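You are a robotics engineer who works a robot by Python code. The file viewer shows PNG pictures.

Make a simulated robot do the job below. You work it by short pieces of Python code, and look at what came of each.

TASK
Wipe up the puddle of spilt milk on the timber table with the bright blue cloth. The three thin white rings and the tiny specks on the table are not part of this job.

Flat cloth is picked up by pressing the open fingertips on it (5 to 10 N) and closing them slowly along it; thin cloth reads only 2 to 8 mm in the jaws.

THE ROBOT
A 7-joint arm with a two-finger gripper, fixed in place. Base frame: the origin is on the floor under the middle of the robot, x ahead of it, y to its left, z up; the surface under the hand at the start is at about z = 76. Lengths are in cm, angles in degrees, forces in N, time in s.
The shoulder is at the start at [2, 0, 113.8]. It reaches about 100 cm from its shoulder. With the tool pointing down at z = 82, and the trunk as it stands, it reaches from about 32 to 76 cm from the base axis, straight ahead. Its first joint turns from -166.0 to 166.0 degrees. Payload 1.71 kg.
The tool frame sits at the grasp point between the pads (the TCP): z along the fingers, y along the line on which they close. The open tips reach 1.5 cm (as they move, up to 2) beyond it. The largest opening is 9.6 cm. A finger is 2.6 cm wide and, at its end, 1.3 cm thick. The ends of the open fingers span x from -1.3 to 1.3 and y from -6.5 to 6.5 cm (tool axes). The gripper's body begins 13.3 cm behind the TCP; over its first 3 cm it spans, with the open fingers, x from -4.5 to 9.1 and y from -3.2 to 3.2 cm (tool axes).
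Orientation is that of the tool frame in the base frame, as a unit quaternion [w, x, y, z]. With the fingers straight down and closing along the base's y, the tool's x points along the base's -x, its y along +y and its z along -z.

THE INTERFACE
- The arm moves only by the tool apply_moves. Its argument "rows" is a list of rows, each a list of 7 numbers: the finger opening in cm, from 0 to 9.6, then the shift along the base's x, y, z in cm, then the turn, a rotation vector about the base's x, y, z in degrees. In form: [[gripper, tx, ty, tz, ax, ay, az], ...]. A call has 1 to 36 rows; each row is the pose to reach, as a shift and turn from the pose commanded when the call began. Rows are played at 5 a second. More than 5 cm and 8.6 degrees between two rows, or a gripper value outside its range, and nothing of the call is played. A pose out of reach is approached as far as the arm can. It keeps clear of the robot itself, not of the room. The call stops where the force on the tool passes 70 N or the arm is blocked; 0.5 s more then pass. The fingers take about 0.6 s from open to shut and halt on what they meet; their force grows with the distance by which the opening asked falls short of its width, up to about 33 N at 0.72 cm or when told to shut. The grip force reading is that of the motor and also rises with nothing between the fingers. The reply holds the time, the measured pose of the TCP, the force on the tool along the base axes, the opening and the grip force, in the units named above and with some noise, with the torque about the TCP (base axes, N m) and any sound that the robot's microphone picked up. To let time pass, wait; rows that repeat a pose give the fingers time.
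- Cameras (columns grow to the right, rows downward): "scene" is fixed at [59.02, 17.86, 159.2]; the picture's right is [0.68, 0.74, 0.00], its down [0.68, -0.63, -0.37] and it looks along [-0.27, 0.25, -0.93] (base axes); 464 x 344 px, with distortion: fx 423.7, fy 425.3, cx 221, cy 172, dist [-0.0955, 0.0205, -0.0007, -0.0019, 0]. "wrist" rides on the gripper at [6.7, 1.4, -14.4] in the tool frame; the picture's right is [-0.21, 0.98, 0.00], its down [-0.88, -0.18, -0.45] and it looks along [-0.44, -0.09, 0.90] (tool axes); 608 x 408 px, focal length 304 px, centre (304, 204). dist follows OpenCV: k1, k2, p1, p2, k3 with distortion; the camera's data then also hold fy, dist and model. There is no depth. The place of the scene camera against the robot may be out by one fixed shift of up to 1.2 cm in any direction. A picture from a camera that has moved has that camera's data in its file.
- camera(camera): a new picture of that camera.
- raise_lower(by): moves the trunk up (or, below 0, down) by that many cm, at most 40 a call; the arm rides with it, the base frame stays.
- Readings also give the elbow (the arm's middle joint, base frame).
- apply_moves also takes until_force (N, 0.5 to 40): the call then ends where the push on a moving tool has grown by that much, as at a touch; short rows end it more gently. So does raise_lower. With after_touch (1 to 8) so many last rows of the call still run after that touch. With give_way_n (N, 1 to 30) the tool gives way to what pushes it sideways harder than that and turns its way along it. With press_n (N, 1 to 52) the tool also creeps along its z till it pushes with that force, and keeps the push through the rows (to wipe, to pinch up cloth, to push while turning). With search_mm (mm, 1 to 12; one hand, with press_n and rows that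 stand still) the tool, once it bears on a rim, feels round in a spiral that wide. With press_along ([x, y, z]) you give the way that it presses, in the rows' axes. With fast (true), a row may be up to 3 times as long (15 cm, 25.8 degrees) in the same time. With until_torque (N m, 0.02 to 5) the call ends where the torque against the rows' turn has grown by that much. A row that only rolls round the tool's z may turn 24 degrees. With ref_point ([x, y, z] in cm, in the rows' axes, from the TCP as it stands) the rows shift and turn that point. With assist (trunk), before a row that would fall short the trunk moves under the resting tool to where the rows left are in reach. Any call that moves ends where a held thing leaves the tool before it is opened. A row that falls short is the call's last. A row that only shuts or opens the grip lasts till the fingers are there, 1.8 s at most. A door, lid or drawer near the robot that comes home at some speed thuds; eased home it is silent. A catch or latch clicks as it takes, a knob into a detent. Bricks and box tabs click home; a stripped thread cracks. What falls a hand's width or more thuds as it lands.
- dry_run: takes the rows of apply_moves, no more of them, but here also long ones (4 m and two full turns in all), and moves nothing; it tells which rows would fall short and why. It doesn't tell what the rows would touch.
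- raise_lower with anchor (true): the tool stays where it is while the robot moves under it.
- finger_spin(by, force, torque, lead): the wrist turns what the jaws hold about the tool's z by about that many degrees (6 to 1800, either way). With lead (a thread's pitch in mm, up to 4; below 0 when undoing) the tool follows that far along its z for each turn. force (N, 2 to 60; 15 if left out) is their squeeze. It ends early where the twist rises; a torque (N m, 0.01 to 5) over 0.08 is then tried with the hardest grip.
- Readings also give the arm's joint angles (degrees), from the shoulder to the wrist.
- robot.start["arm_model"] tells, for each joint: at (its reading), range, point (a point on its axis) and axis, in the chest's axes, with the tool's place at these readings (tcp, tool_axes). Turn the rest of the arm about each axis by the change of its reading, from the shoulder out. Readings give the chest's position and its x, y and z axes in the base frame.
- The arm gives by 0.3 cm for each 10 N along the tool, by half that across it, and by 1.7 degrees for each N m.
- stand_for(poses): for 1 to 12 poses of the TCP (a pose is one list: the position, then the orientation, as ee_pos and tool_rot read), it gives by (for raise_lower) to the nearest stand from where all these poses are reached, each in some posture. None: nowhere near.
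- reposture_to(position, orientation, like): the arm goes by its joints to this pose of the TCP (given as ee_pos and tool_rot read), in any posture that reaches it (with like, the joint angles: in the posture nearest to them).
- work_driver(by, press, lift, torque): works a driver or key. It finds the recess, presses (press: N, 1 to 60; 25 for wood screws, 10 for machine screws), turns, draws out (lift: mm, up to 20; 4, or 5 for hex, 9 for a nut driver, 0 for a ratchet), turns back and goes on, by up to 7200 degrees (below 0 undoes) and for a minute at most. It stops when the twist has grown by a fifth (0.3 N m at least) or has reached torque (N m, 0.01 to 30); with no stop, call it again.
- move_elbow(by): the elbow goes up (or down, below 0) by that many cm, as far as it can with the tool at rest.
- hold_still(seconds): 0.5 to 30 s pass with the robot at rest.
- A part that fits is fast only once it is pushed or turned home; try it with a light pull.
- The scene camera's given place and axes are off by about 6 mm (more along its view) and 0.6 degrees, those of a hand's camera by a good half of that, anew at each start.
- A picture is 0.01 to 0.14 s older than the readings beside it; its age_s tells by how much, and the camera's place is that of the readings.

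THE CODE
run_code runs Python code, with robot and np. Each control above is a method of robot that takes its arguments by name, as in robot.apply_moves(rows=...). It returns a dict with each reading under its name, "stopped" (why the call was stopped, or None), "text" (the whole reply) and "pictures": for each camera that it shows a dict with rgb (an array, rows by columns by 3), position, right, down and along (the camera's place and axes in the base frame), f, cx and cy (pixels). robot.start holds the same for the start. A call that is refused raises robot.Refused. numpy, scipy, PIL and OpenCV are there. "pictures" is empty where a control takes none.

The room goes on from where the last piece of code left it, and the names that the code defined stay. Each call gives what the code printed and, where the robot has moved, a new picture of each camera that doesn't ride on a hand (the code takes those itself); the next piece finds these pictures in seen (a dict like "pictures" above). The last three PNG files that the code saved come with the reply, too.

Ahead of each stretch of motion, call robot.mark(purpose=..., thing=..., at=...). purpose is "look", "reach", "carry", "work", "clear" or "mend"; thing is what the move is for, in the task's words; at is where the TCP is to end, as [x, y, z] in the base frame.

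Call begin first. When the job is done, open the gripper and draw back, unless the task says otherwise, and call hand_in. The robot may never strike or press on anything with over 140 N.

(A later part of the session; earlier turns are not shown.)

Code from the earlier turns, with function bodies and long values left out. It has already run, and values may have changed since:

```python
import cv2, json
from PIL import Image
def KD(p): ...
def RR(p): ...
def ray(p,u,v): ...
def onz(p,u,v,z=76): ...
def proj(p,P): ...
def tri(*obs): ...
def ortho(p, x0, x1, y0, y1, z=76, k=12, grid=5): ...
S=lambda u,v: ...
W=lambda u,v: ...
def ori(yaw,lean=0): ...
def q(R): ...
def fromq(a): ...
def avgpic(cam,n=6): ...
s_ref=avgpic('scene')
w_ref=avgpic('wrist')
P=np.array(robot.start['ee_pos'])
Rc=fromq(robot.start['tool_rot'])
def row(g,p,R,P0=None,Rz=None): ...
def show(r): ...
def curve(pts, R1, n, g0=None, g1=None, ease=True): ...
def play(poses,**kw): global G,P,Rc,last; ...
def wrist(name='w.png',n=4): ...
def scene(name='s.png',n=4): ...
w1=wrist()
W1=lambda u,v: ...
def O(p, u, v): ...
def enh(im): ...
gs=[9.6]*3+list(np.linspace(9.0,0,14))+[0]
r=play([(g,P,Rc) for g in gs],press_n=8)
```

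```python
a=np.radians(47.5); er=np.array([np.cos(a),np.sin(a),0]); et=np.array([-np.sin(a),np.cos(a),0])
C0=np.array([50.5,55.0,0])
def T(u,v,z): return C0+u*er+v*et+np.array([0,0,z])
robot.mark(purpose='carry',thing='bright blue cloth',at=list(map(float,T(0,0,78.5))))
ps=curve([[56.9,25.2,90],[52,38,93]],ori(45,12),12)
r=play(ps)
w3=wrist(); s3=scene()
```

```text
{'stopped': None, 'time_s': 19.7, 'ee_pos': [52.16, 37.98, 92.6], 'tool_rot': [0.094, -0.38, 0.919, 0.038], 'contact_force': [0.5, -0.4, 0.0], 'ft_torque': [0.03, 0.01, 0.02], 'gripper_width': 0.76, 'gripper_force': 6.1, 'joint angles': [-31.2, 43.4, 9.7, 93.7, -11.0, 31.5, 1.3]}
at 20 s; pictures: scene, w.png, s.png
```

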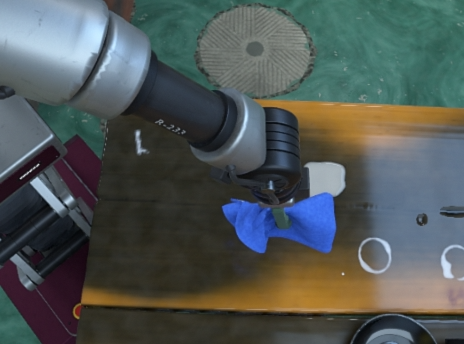

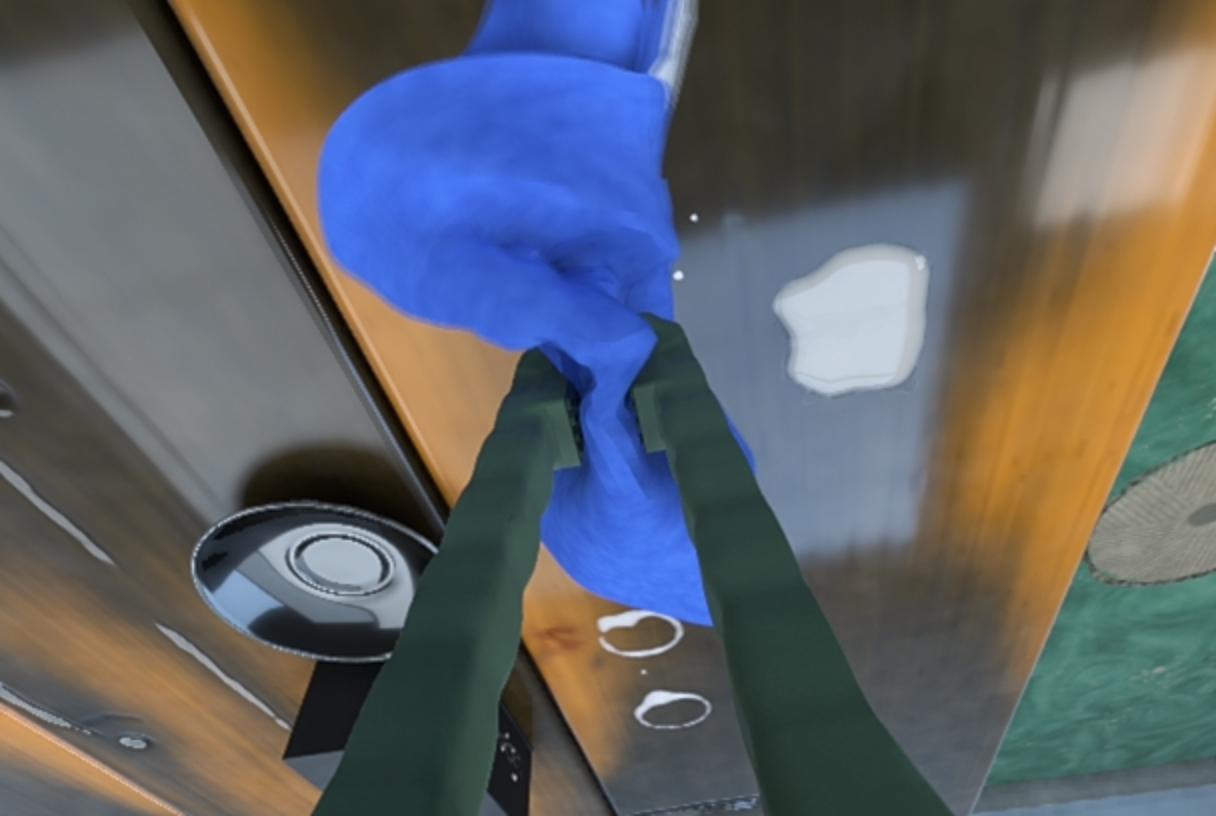

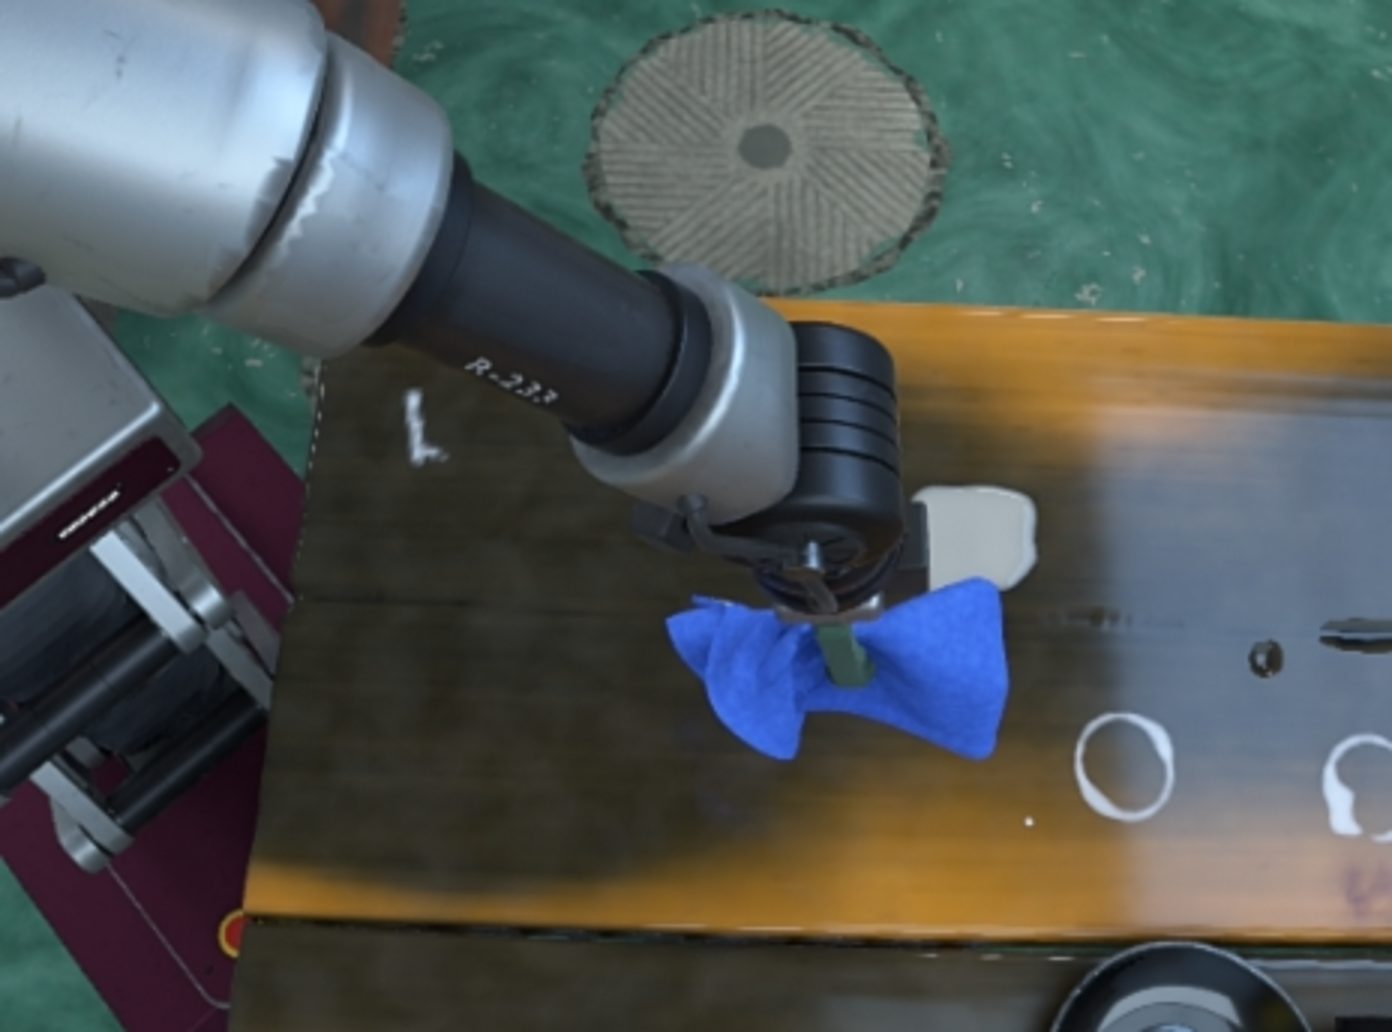

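```python
RW=ori(47.5,21)
robot.mark(purpose='carry',thing='bright blue cloth',at=list(map(float,T(1,0,78.3))))
ps=curve([T(0.5,-2,91),T(1,0,80.5)],RW,11)
print(robot.dry_run(rows=[row(*x) for x in ps])['text'])
r=play(ps)
r=play(curve([T(1,0,77)],RW,10,ease=False),until_force=4)
w4=wrist(); s4=scene()
```

```text
every row is in reach
{'stopped': None, 'time_s': 23.1, 'ee_pos': [51.22, 55.88, 80.22], 'tool_rot': [0.165, -0.396, 0.9, 0.075], 'contact_force': [0.2, -0.1, 0.2], 'ft_torque': [0.01, 0.01, 0.0], 'gripper_width': 0.76, 'gripper_force': 5.8, 'joint angles': [-47.6, 65.5, 4.1, 71.6, -12.5, 21.8, 11.8]}
{'stopped': "stopped in row 7: the force on the tool changed by as much as was asked; the commanded pose now lies on the row's line, as far along as the tool got", 'time_s': 25.0, 'ee_pos': [51.21, 55.72, 78.6], 'tool_rot': [0.166, -0.396, 0.9, 0.075], 'contact_force': [0.1, 0.2, 1.9], 'ft_torque': [-0.01, 0.01, -0.02], 'gripper_width': 0.76, 'gripper_force': 5.5, 'joint angles': [-47.5, 67.1, 3.9, 70.9, -12.5, 20.8, 11.7]}
at 25 s; pictures: scene, w.png, s.png
```

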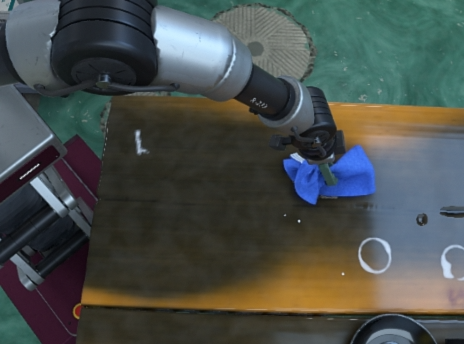

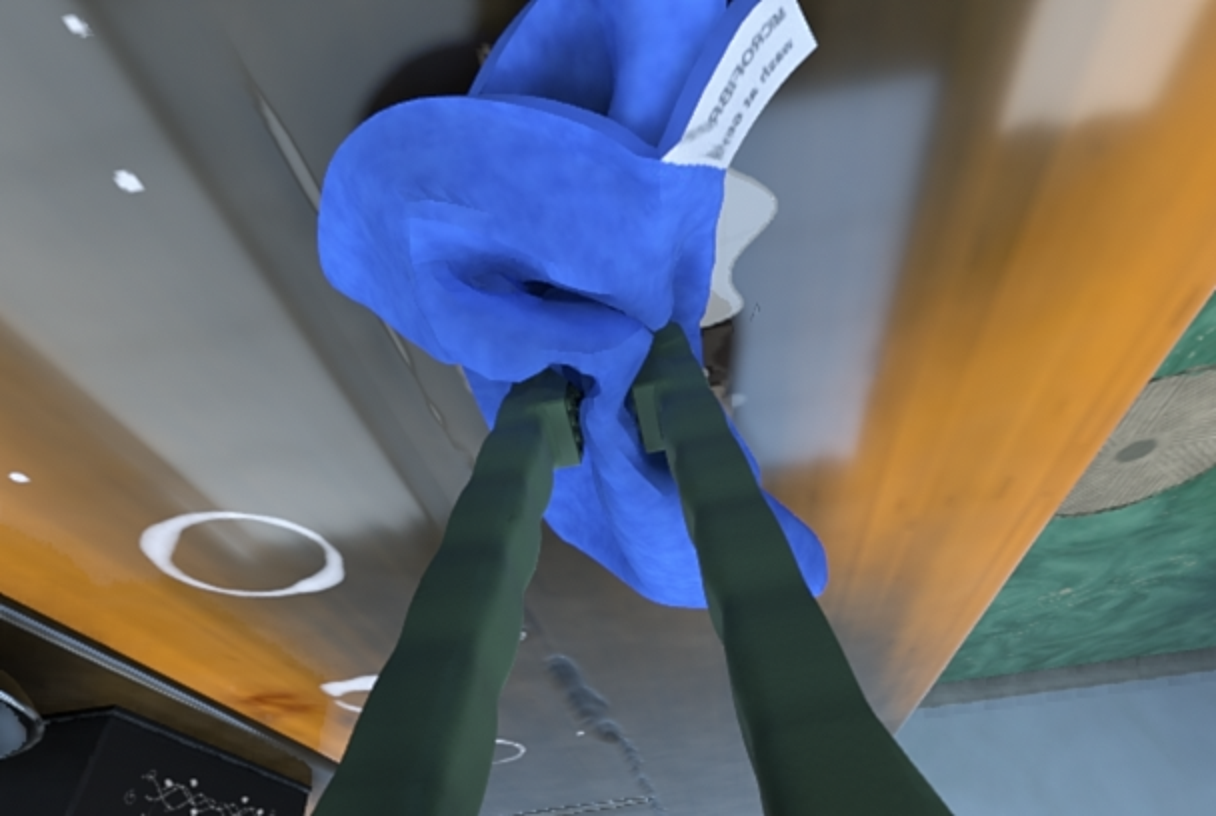

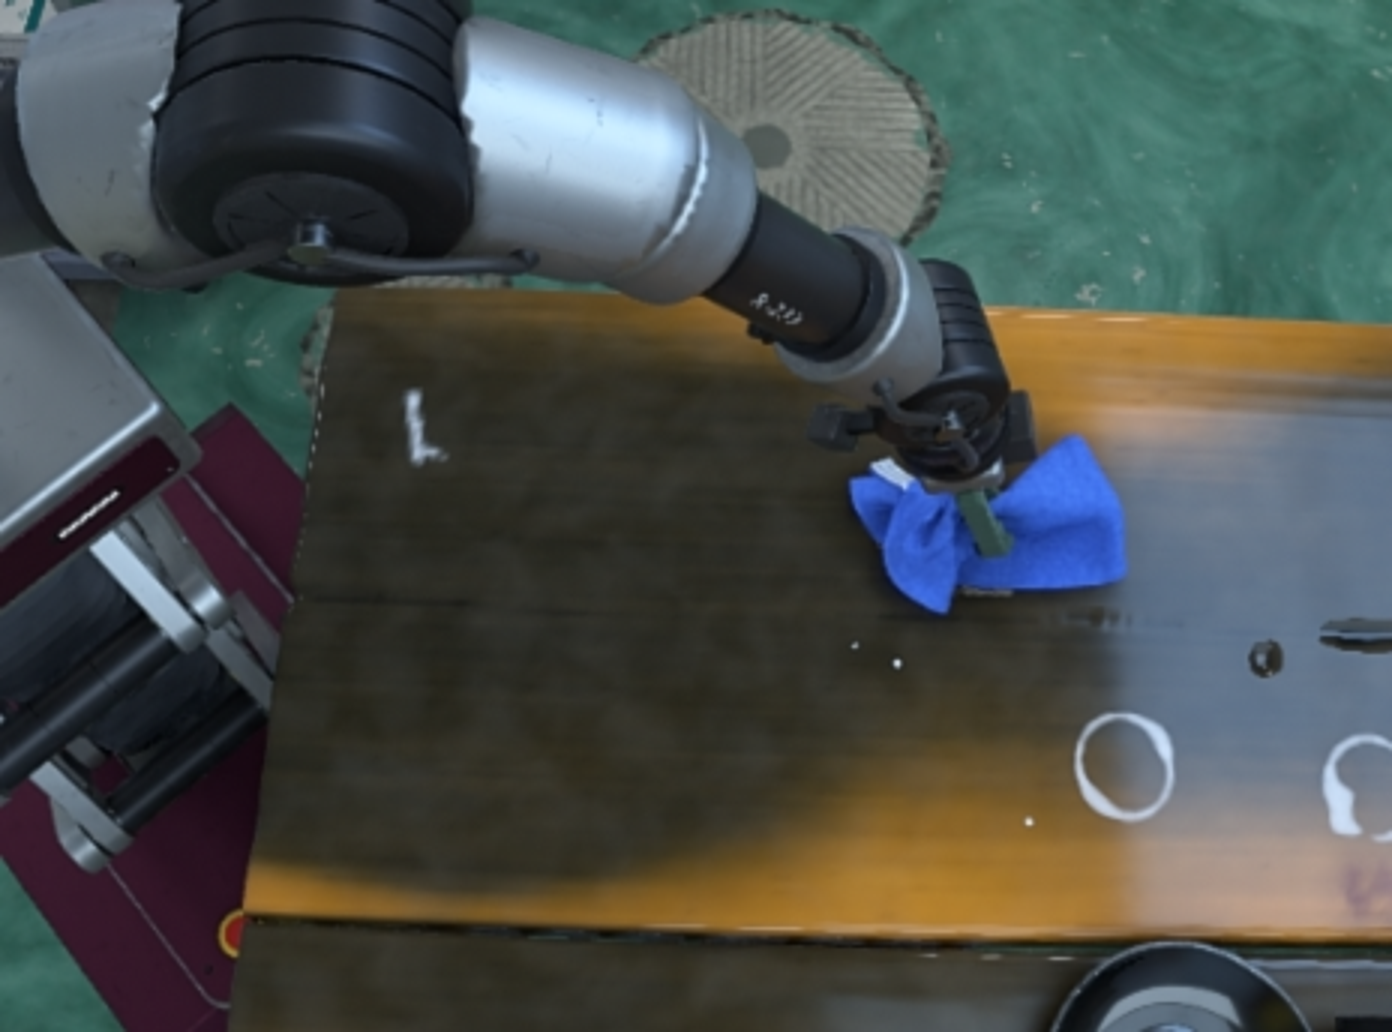

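```python
def spiral(r0,r1,a0,a1,n,u0=-0.5,v0=0):
    t=np.linspace(0,1,1000); rr=r0+(r1-r0)*t; aa=np.radians(a0+(a1-a0)*t)
    U=u0+rr*np.cos(aa); V=v0+rr*np.sin(aa); L=np.r_[0,np.cumsum(np.hypot(np.diff(U),np.diff(V)))]
    ll=np.linspace(0,L[-1],n+1)[1:]; print('len',L[-1])
    return [(0,T(np.interp(l,L,U),np.interp(l,L,V),P[2]),Rc) for l in ll]
ps=spiral(1.5,4.8,0,720,36)
print(robot.dry_run(rows=[row(*x) for x in ps])['text'])
robot.mark(purpose='work',thing='puddle of spilt milk',at=list(map(float,ps[-1][1])))
r=play(ps,press_n=5,press_along=[0,0,-1])
w5=wrist(); s5=scene()
```

```text
len 39.73607626777304
every row is in reach
{'stopped': None, 'time_s': 32.6, 'ee_pos': [53.39, 58.06, 78.36], 'tool_rot': [0.166, -0.395, 0.901, 0.072], 'contact_force': [1.3, -1.2, 4.5], 'ft_torque': [-0.07, -0.03, -0.01], 'gripper_width': 0.76, 'gripper_force': 6.3, 'joint angles': [-47.2, 72.2, 5.6, 59.2, -13.7, 27.9, 11.3]}
at 33 s; pictures: scene, w.png, s.png
```

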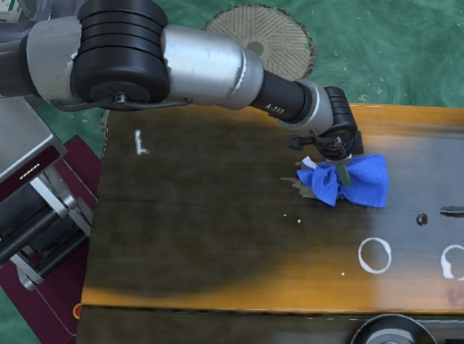

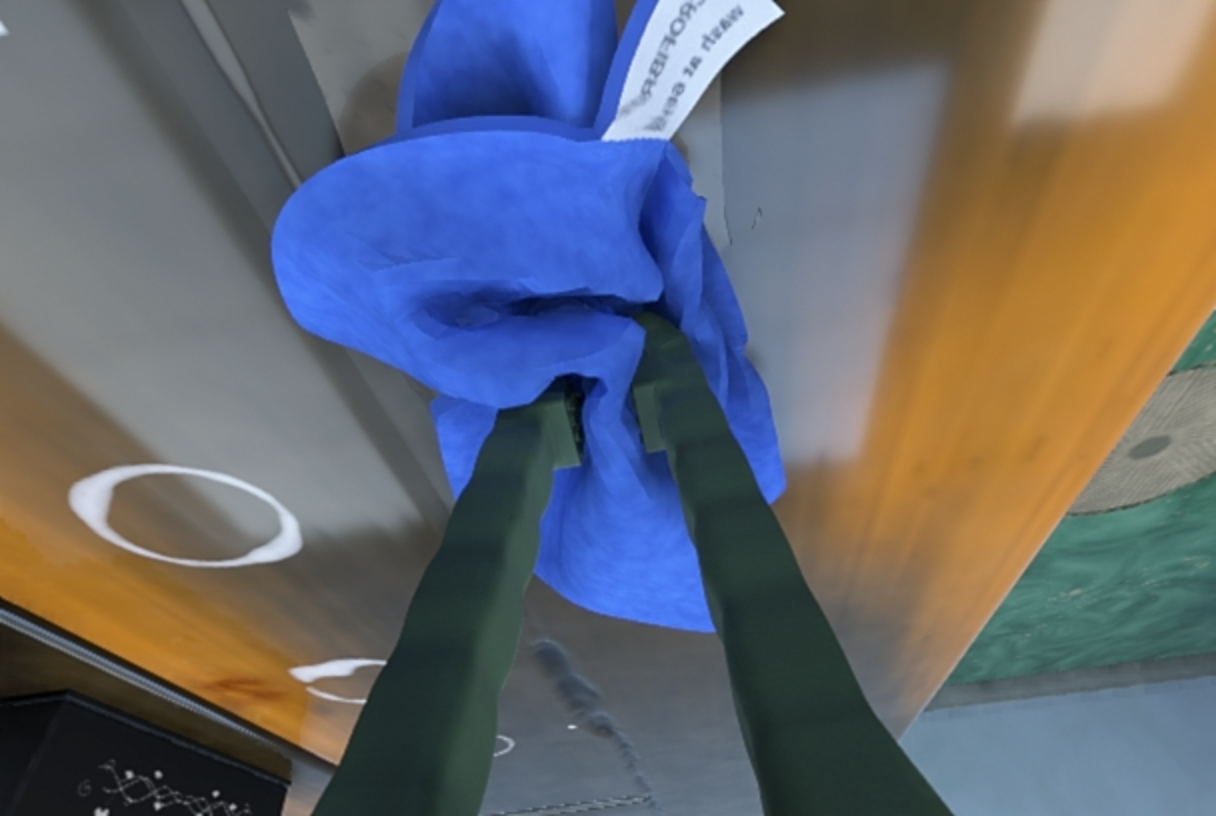

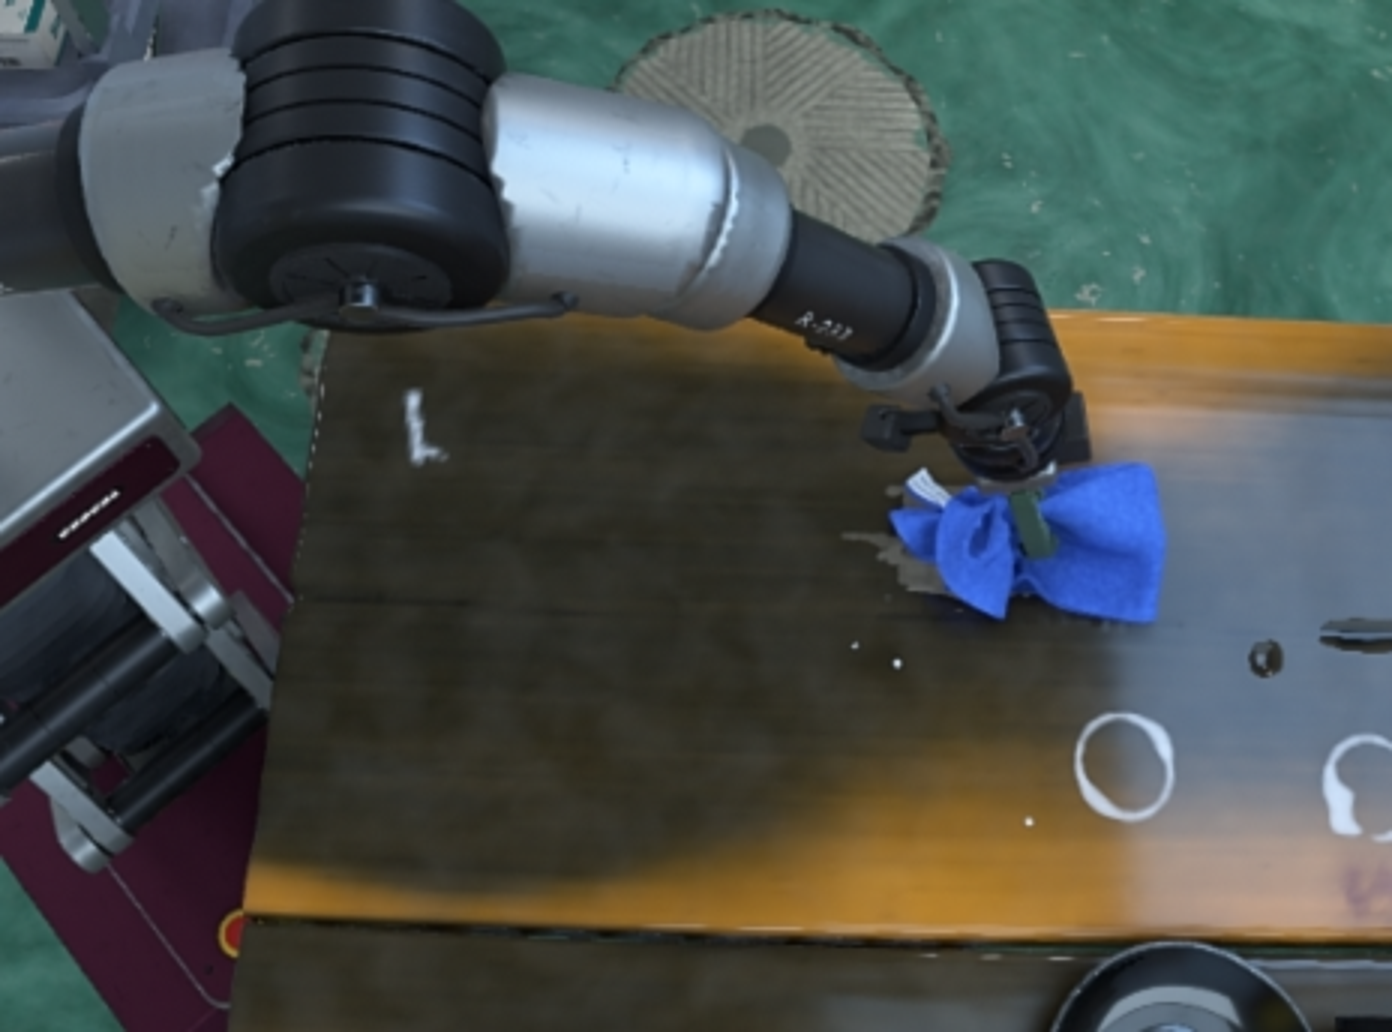

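```python
def uvmap(p,u0=-25,u1=25,v0=-15,v1=15,k=24,z=75.8,grid=5):
    U,V=np.meshgrid(np.arange(u0,u1,1/k),np.arange(v1,v0,-1/k))
    X=C0+U[...,None]*er+V[...,None]*et+np.array([0,0,z])
    uv=proj(p,X).reshape(U.shape+(2,)).astype(np.float32)
    im=cv2.remap(p['rgb'],uv[...,0],uv[...,1],cv2.INTER_CUBIC)
    if grid:
        for u in range(u0,u1,grid):
            cv2.putText(im,str(u),(int((u-u0)*k),12),0,0.45,(255,255,0),1)
            for v in range(v0,v1,grid): cv2.drawMarker(im,(int((u-u0)*k),int((v1-v)*k)),(255,60,60),0,5,1)
        for v in range(v0,v1,grid): cv2.putText(im,str(v),(0,int((v1-v)*k)),0,0.45,(255,255,0),1)
    return im
def sdiff(p,gain=5):
    A=p['rgb'].astype(float);B=s_ref['rgb'].astype(float)
    d=dict(p); d['rgb']=np.clip(128+gain*(A-B),0,255).astype(np.uint8); return d
m5=uvmap(s5)
ps=curve([T(-14,-0.5,P[2])],Rc,28)
robot.mark(purpose='work',thing='puddle of spilt milk',at=list(map(float,ps[-1][1])))
r=play(ps,press_n=6,press_along=[0,0,-1])
w6=wrist(); s6=avgpic('scene')
Image.fromarray(np.vstack([m5,uvmap(s6)])).save('m.png')
Image.fromarray(uvmap(sdiff(s6))).save('d.png')
```

```text
{'stopped': None, 'time_s': 38.5, 'ee_pos': [41.59, 44.6, 78.32], 'tool_rot': [0.169, -0.396, 0.9, 0.073], 'contact_force': [2.4, 1.9, 6.1], 'ft_torque': [0.0, -0.02, 0.03], 'gripper_width': 0.76, 'gripper_force': 6.1, 'joint angles': [-52.8, 54.9, -3.6, 107.2, -11.8, -4.0, 15.5]}
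at 38 s; pictures: scene, w.png, m.png, d.png
```

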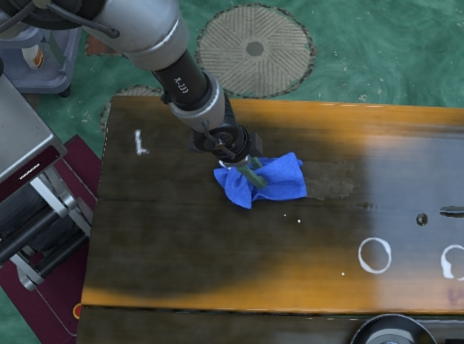

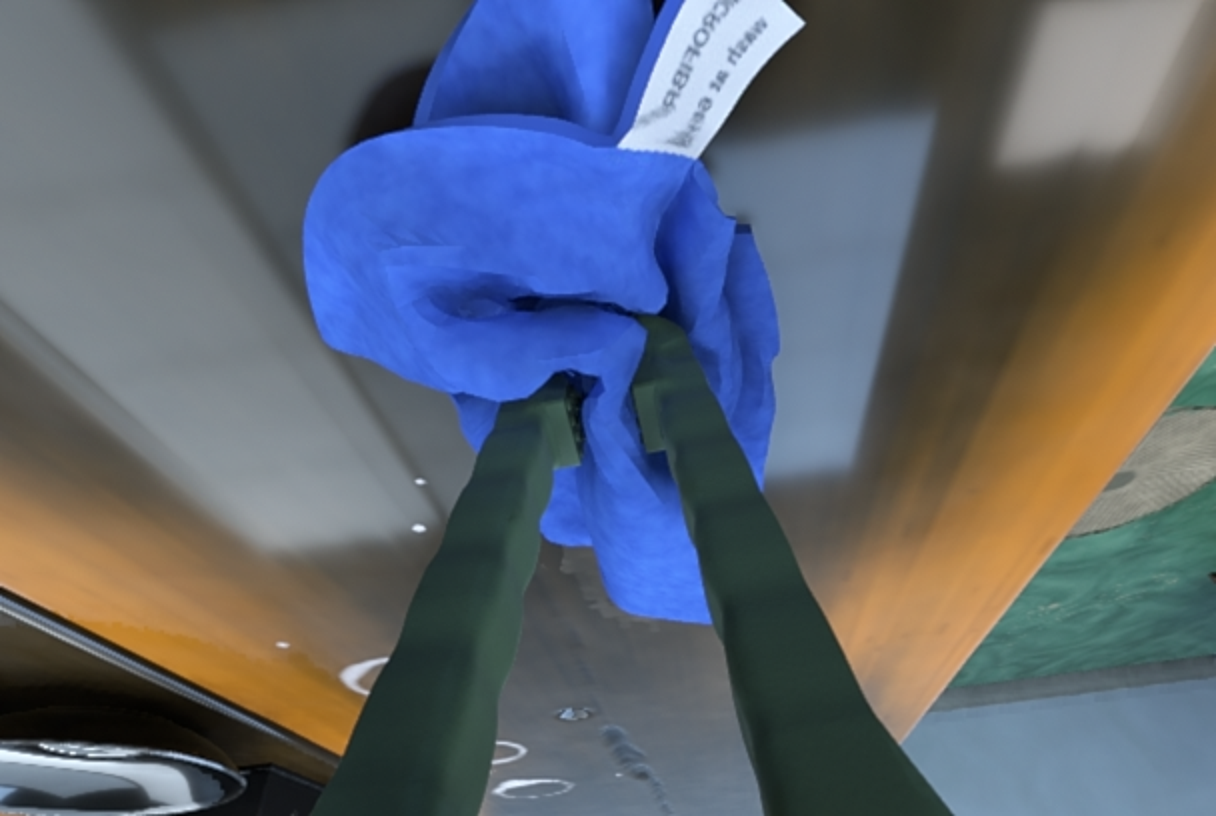

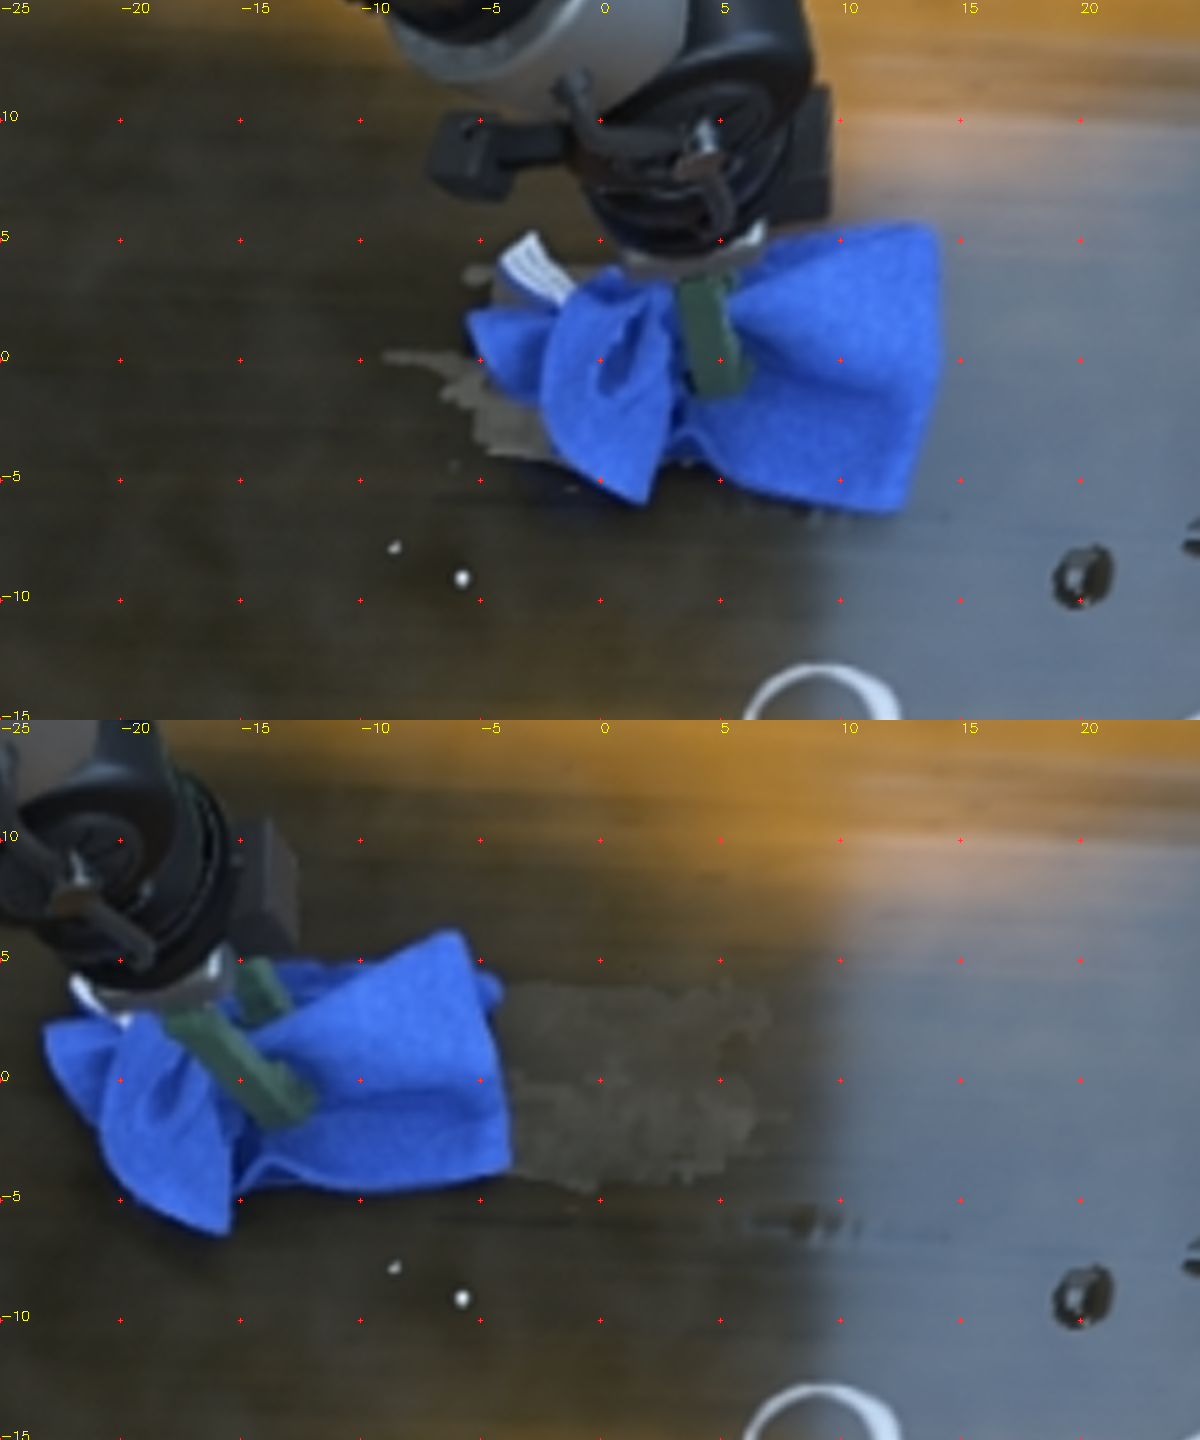

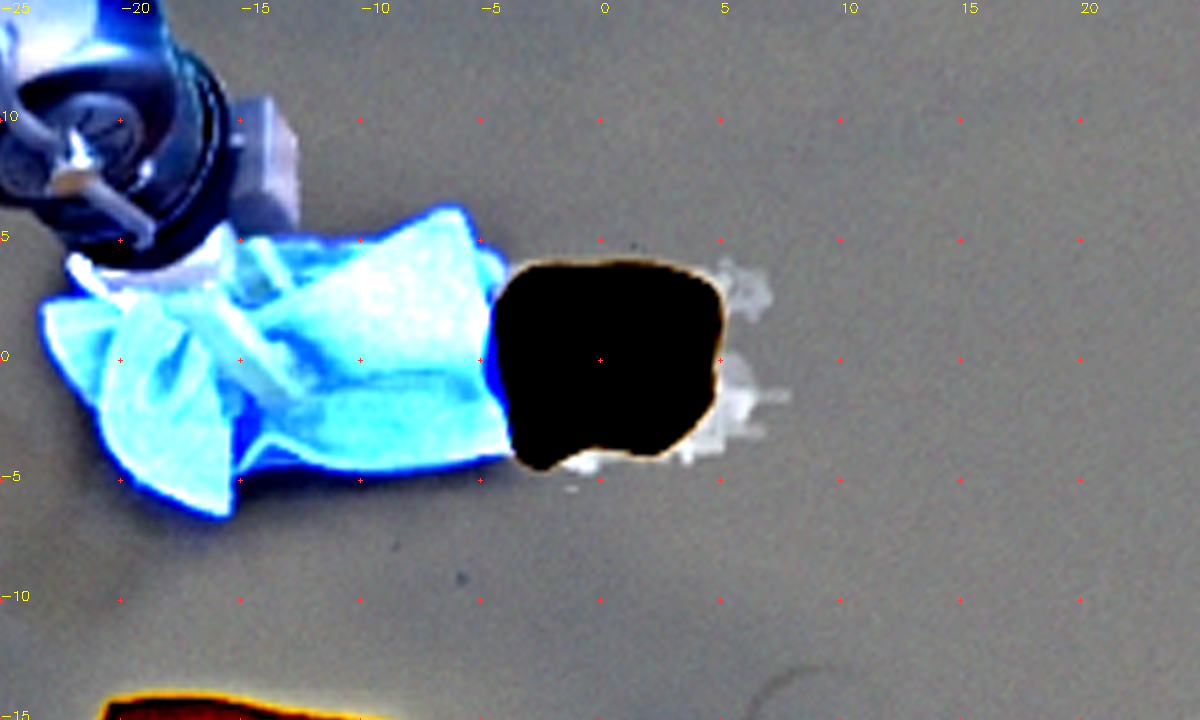

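```python
from scipy.interpolate import splprep, splev
def uvof(p): d=np.array(p)-C0; return np.array([d@er,d@et])
def path(pts,n):
    A=np.array([uvof(P)]+[np.array(p,float) for p in pts])
    L=np.r_[0,np.cumsum(np.linalg.norm(np.diff(A,axis=0),axis=1))]
    ll=np.linspace(0,L[-1],n+1)[1:]; print('len',L[-1])
    return [(0,T(np.interp(l,L,A[:,0]),np.interp(l,L,A[:,1]),P[2]),Rc) for l in ll]
ps=path([(-11,1.5),(-7,2.3),(4,2.3),(5.6,1.4),(6.2,-0.2),(5.6,-1.9),(4,-2.8),(-7,-2.8),(-14,-2)],36)
print(robot.dry_run(rows=[row(*x) for x in ps])['text'])
robot.mark(purpose='work',thing='puddle of spilt milk',at=list(map(float,ps[-1][1])))
r=play(ps,press_n=9,press_along=[0,0,-1])
w7=wrist(); s7=avgpic('scene')
def boost(im): return np.clip((im.astype(float)-25)*3,0,255).astype(np.uint8)
Image.fromarray(np.vstack([boost(uvmap(s6)),boost(uvmap(s7))])).save('m.png')
```

```text
len 43.632150920115514
every row is in reach
{'stopped': None, 'time_s': 46.2, 'ee_pos': [42.49, 43.28, 78.33], 'tool_rot': [0.172, -0.395, 0.899, 0.074], 'contact_force': [3.3, 2.9, 9.3], 'ft_torque': [0.01, -0.09, 0.01], 'gripper_width': 0.76, 'gripper_force': 6.6, 'joint angles': [-50.4, 54.6, -2.7, 108.1, -9.5, -4.8, 11.3]}
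at 46 s; pictures: scene, w.png, m.png
```

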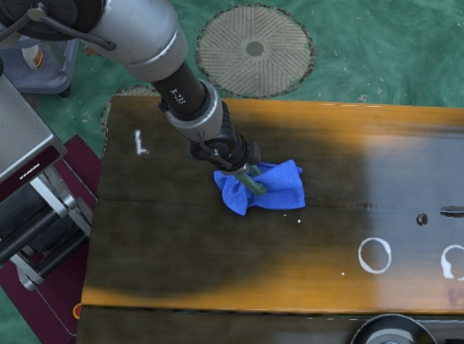

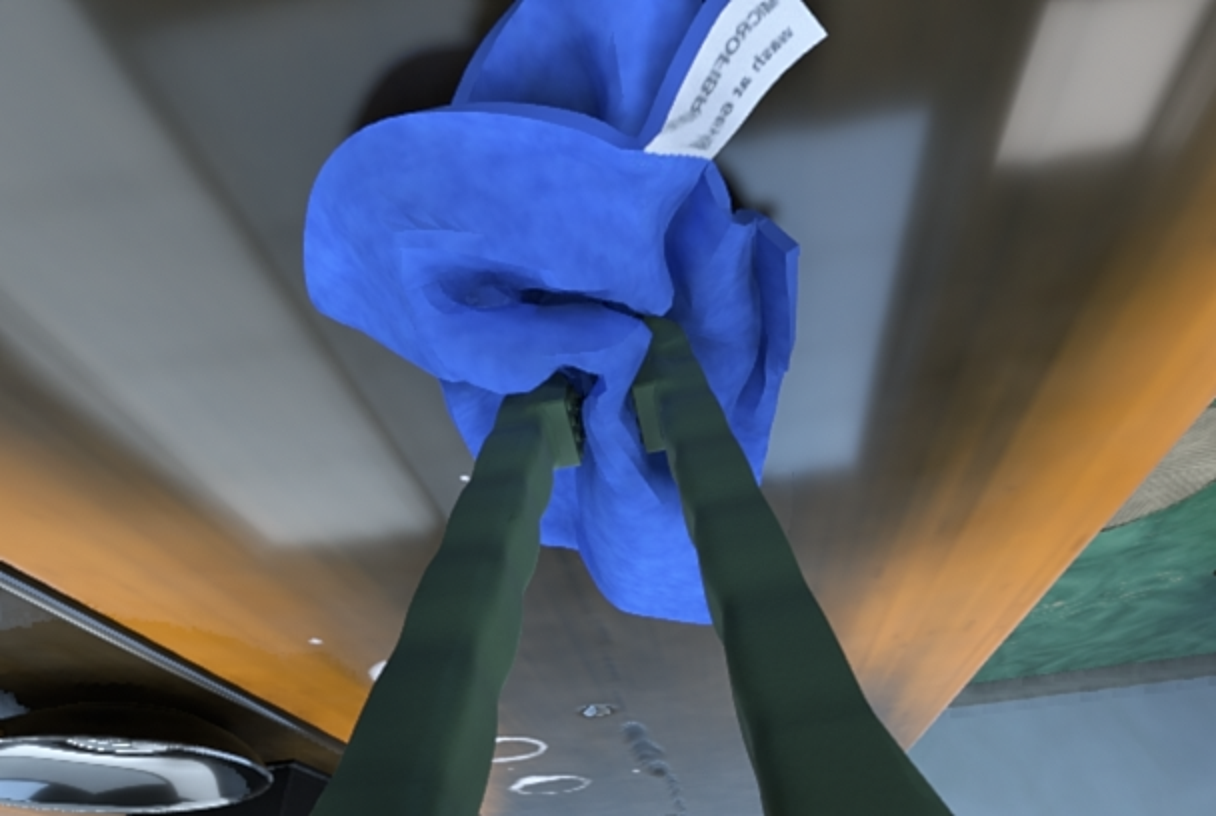

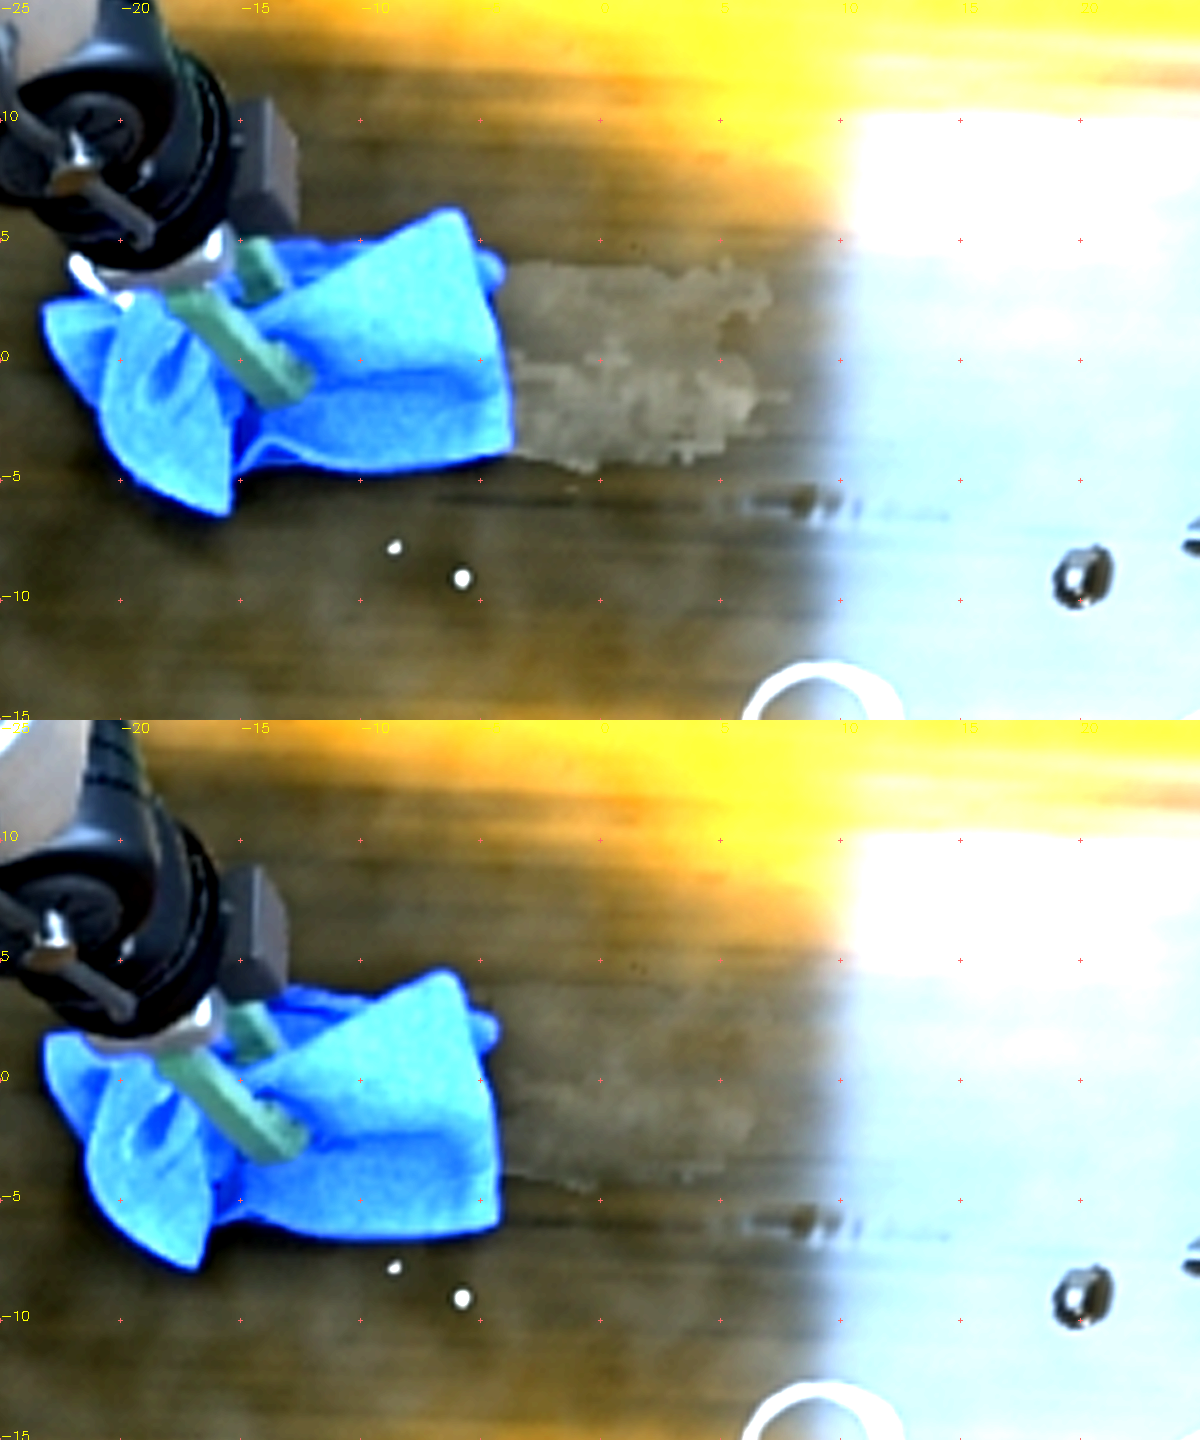

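```python
ps=path([(-8,-2.5),(-4,-3.4),(4,-3.4),(5.6,-2.7),(6.2,-1.6),(5.6,-0.6),(4,0),(-14,0)],36)
print(robot.dry_run(rows=[row(*x) for x in ps])['text'])
robot.mark(purpose='work',thing='puddle of spilt milk',at=list(map(float,ps[-1][1])))
r=play(ps,press_n=9,press_along=[0,0,-1])
w8=wrist(); s8=avgpic('scene',10)
Image.fromarray(np.vstack([boost(uvmap(s8)),uvmap(sdiff(s8,10))])).save('m.png')
```

```text
len 42.04639598446929
every row is in reach
{'stopped': None, 'time_s': 53.9, 'ee_pos': [41.18, 44.77, 78.25], 'tool_rot': [0.172, -0.395, 0.899, 0.074], 'contact_force': [2.6, 3.3, 9.6], 'ft_torque': [0.01, -0.11, 0.03], 'gripper_width': 0.76, 'gripper_force': 6.1, 'joint angles': [-53.6, 54.8, -3.8, 107.8, -9.3, -4.6, 13.7]}
at 54 s; pictures: scene, w.png, m.png
```

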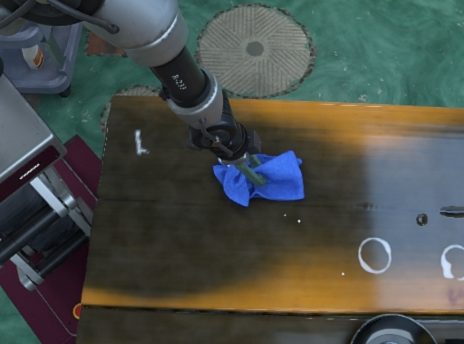

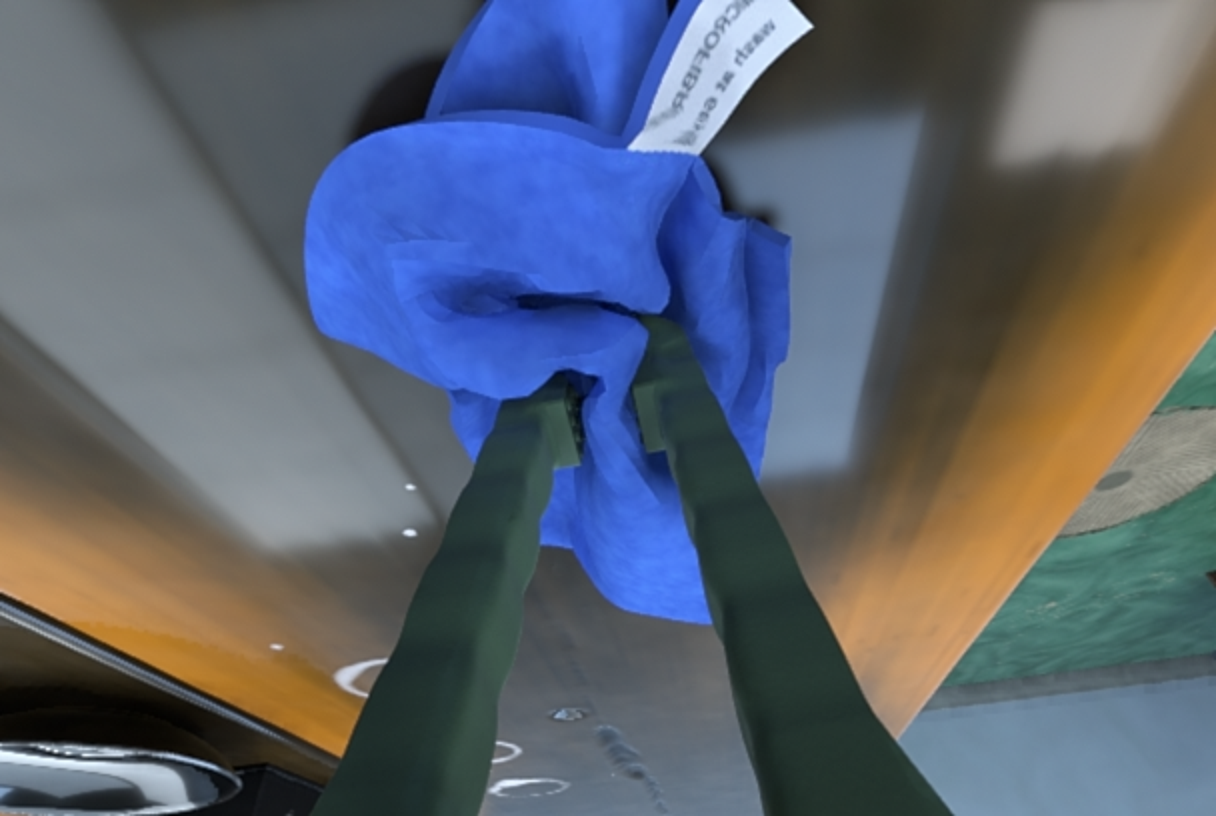

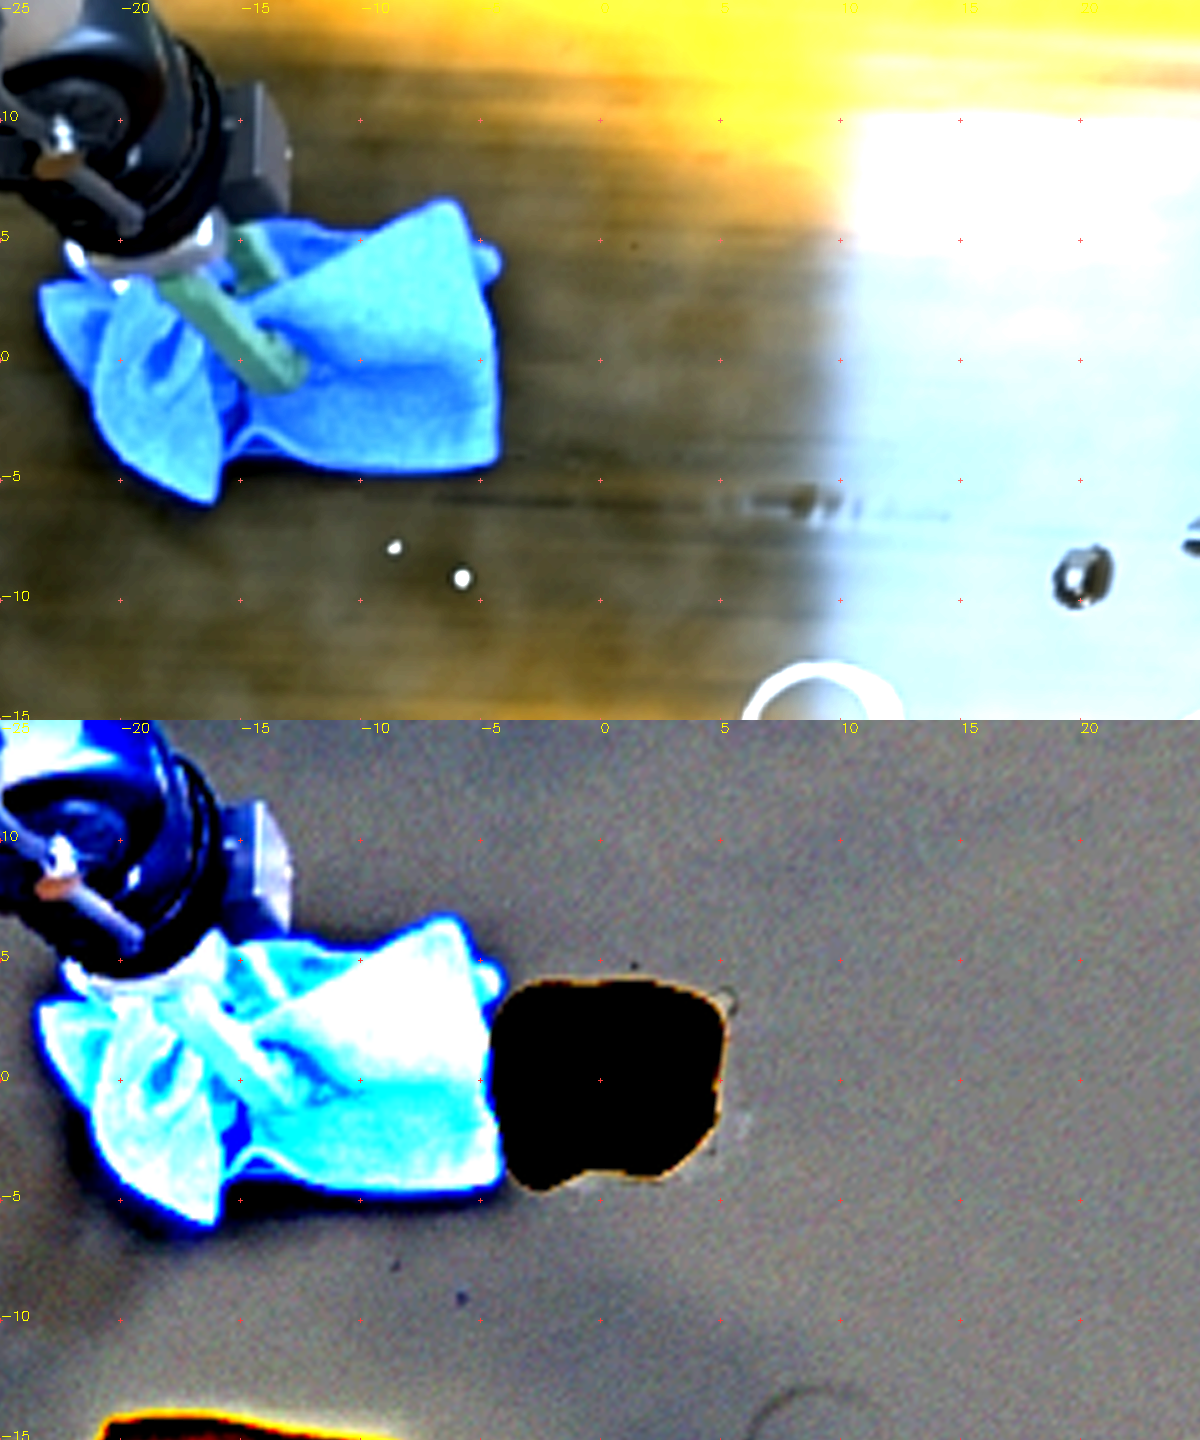

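```python
robot.mark(purpose='carry',thing='bright blue cloth',at=[56.9,25.3,78.6])
ps=curve([P+[0,0,11],[50,35,89]],ori(45,9),10)
print(robot.dry_run(rows=[row(*x) for x in ps])['text'])
r=play(ps)
w9=wrist(n=8); s9=scene(n=10)
Image.fromarray(np.vstack([boost(uvmap(s9)),uvmap(w9)])).save('m.png')
```

```text
every row is in reach
{'stopped': None, 'time_s': 56.3, 'ee_pos': [49.76, 34.87, 88.44], 'tool_rot': [0.072, -0.384, 0.92, 0.029], 'contact_force': [0.3, -0.4, -1.1], 'ft_torque': [-0.02, -0.04, -0.01], 'gripper_width': 0.76, 'gripper_force': 6.0, 'joint angles': [-30.8, 44.5, 8.5, 100.3, -11.5, 26.4, 0.9]}
at 58 s; pictures: scene, w.png, s.png, m.png
```

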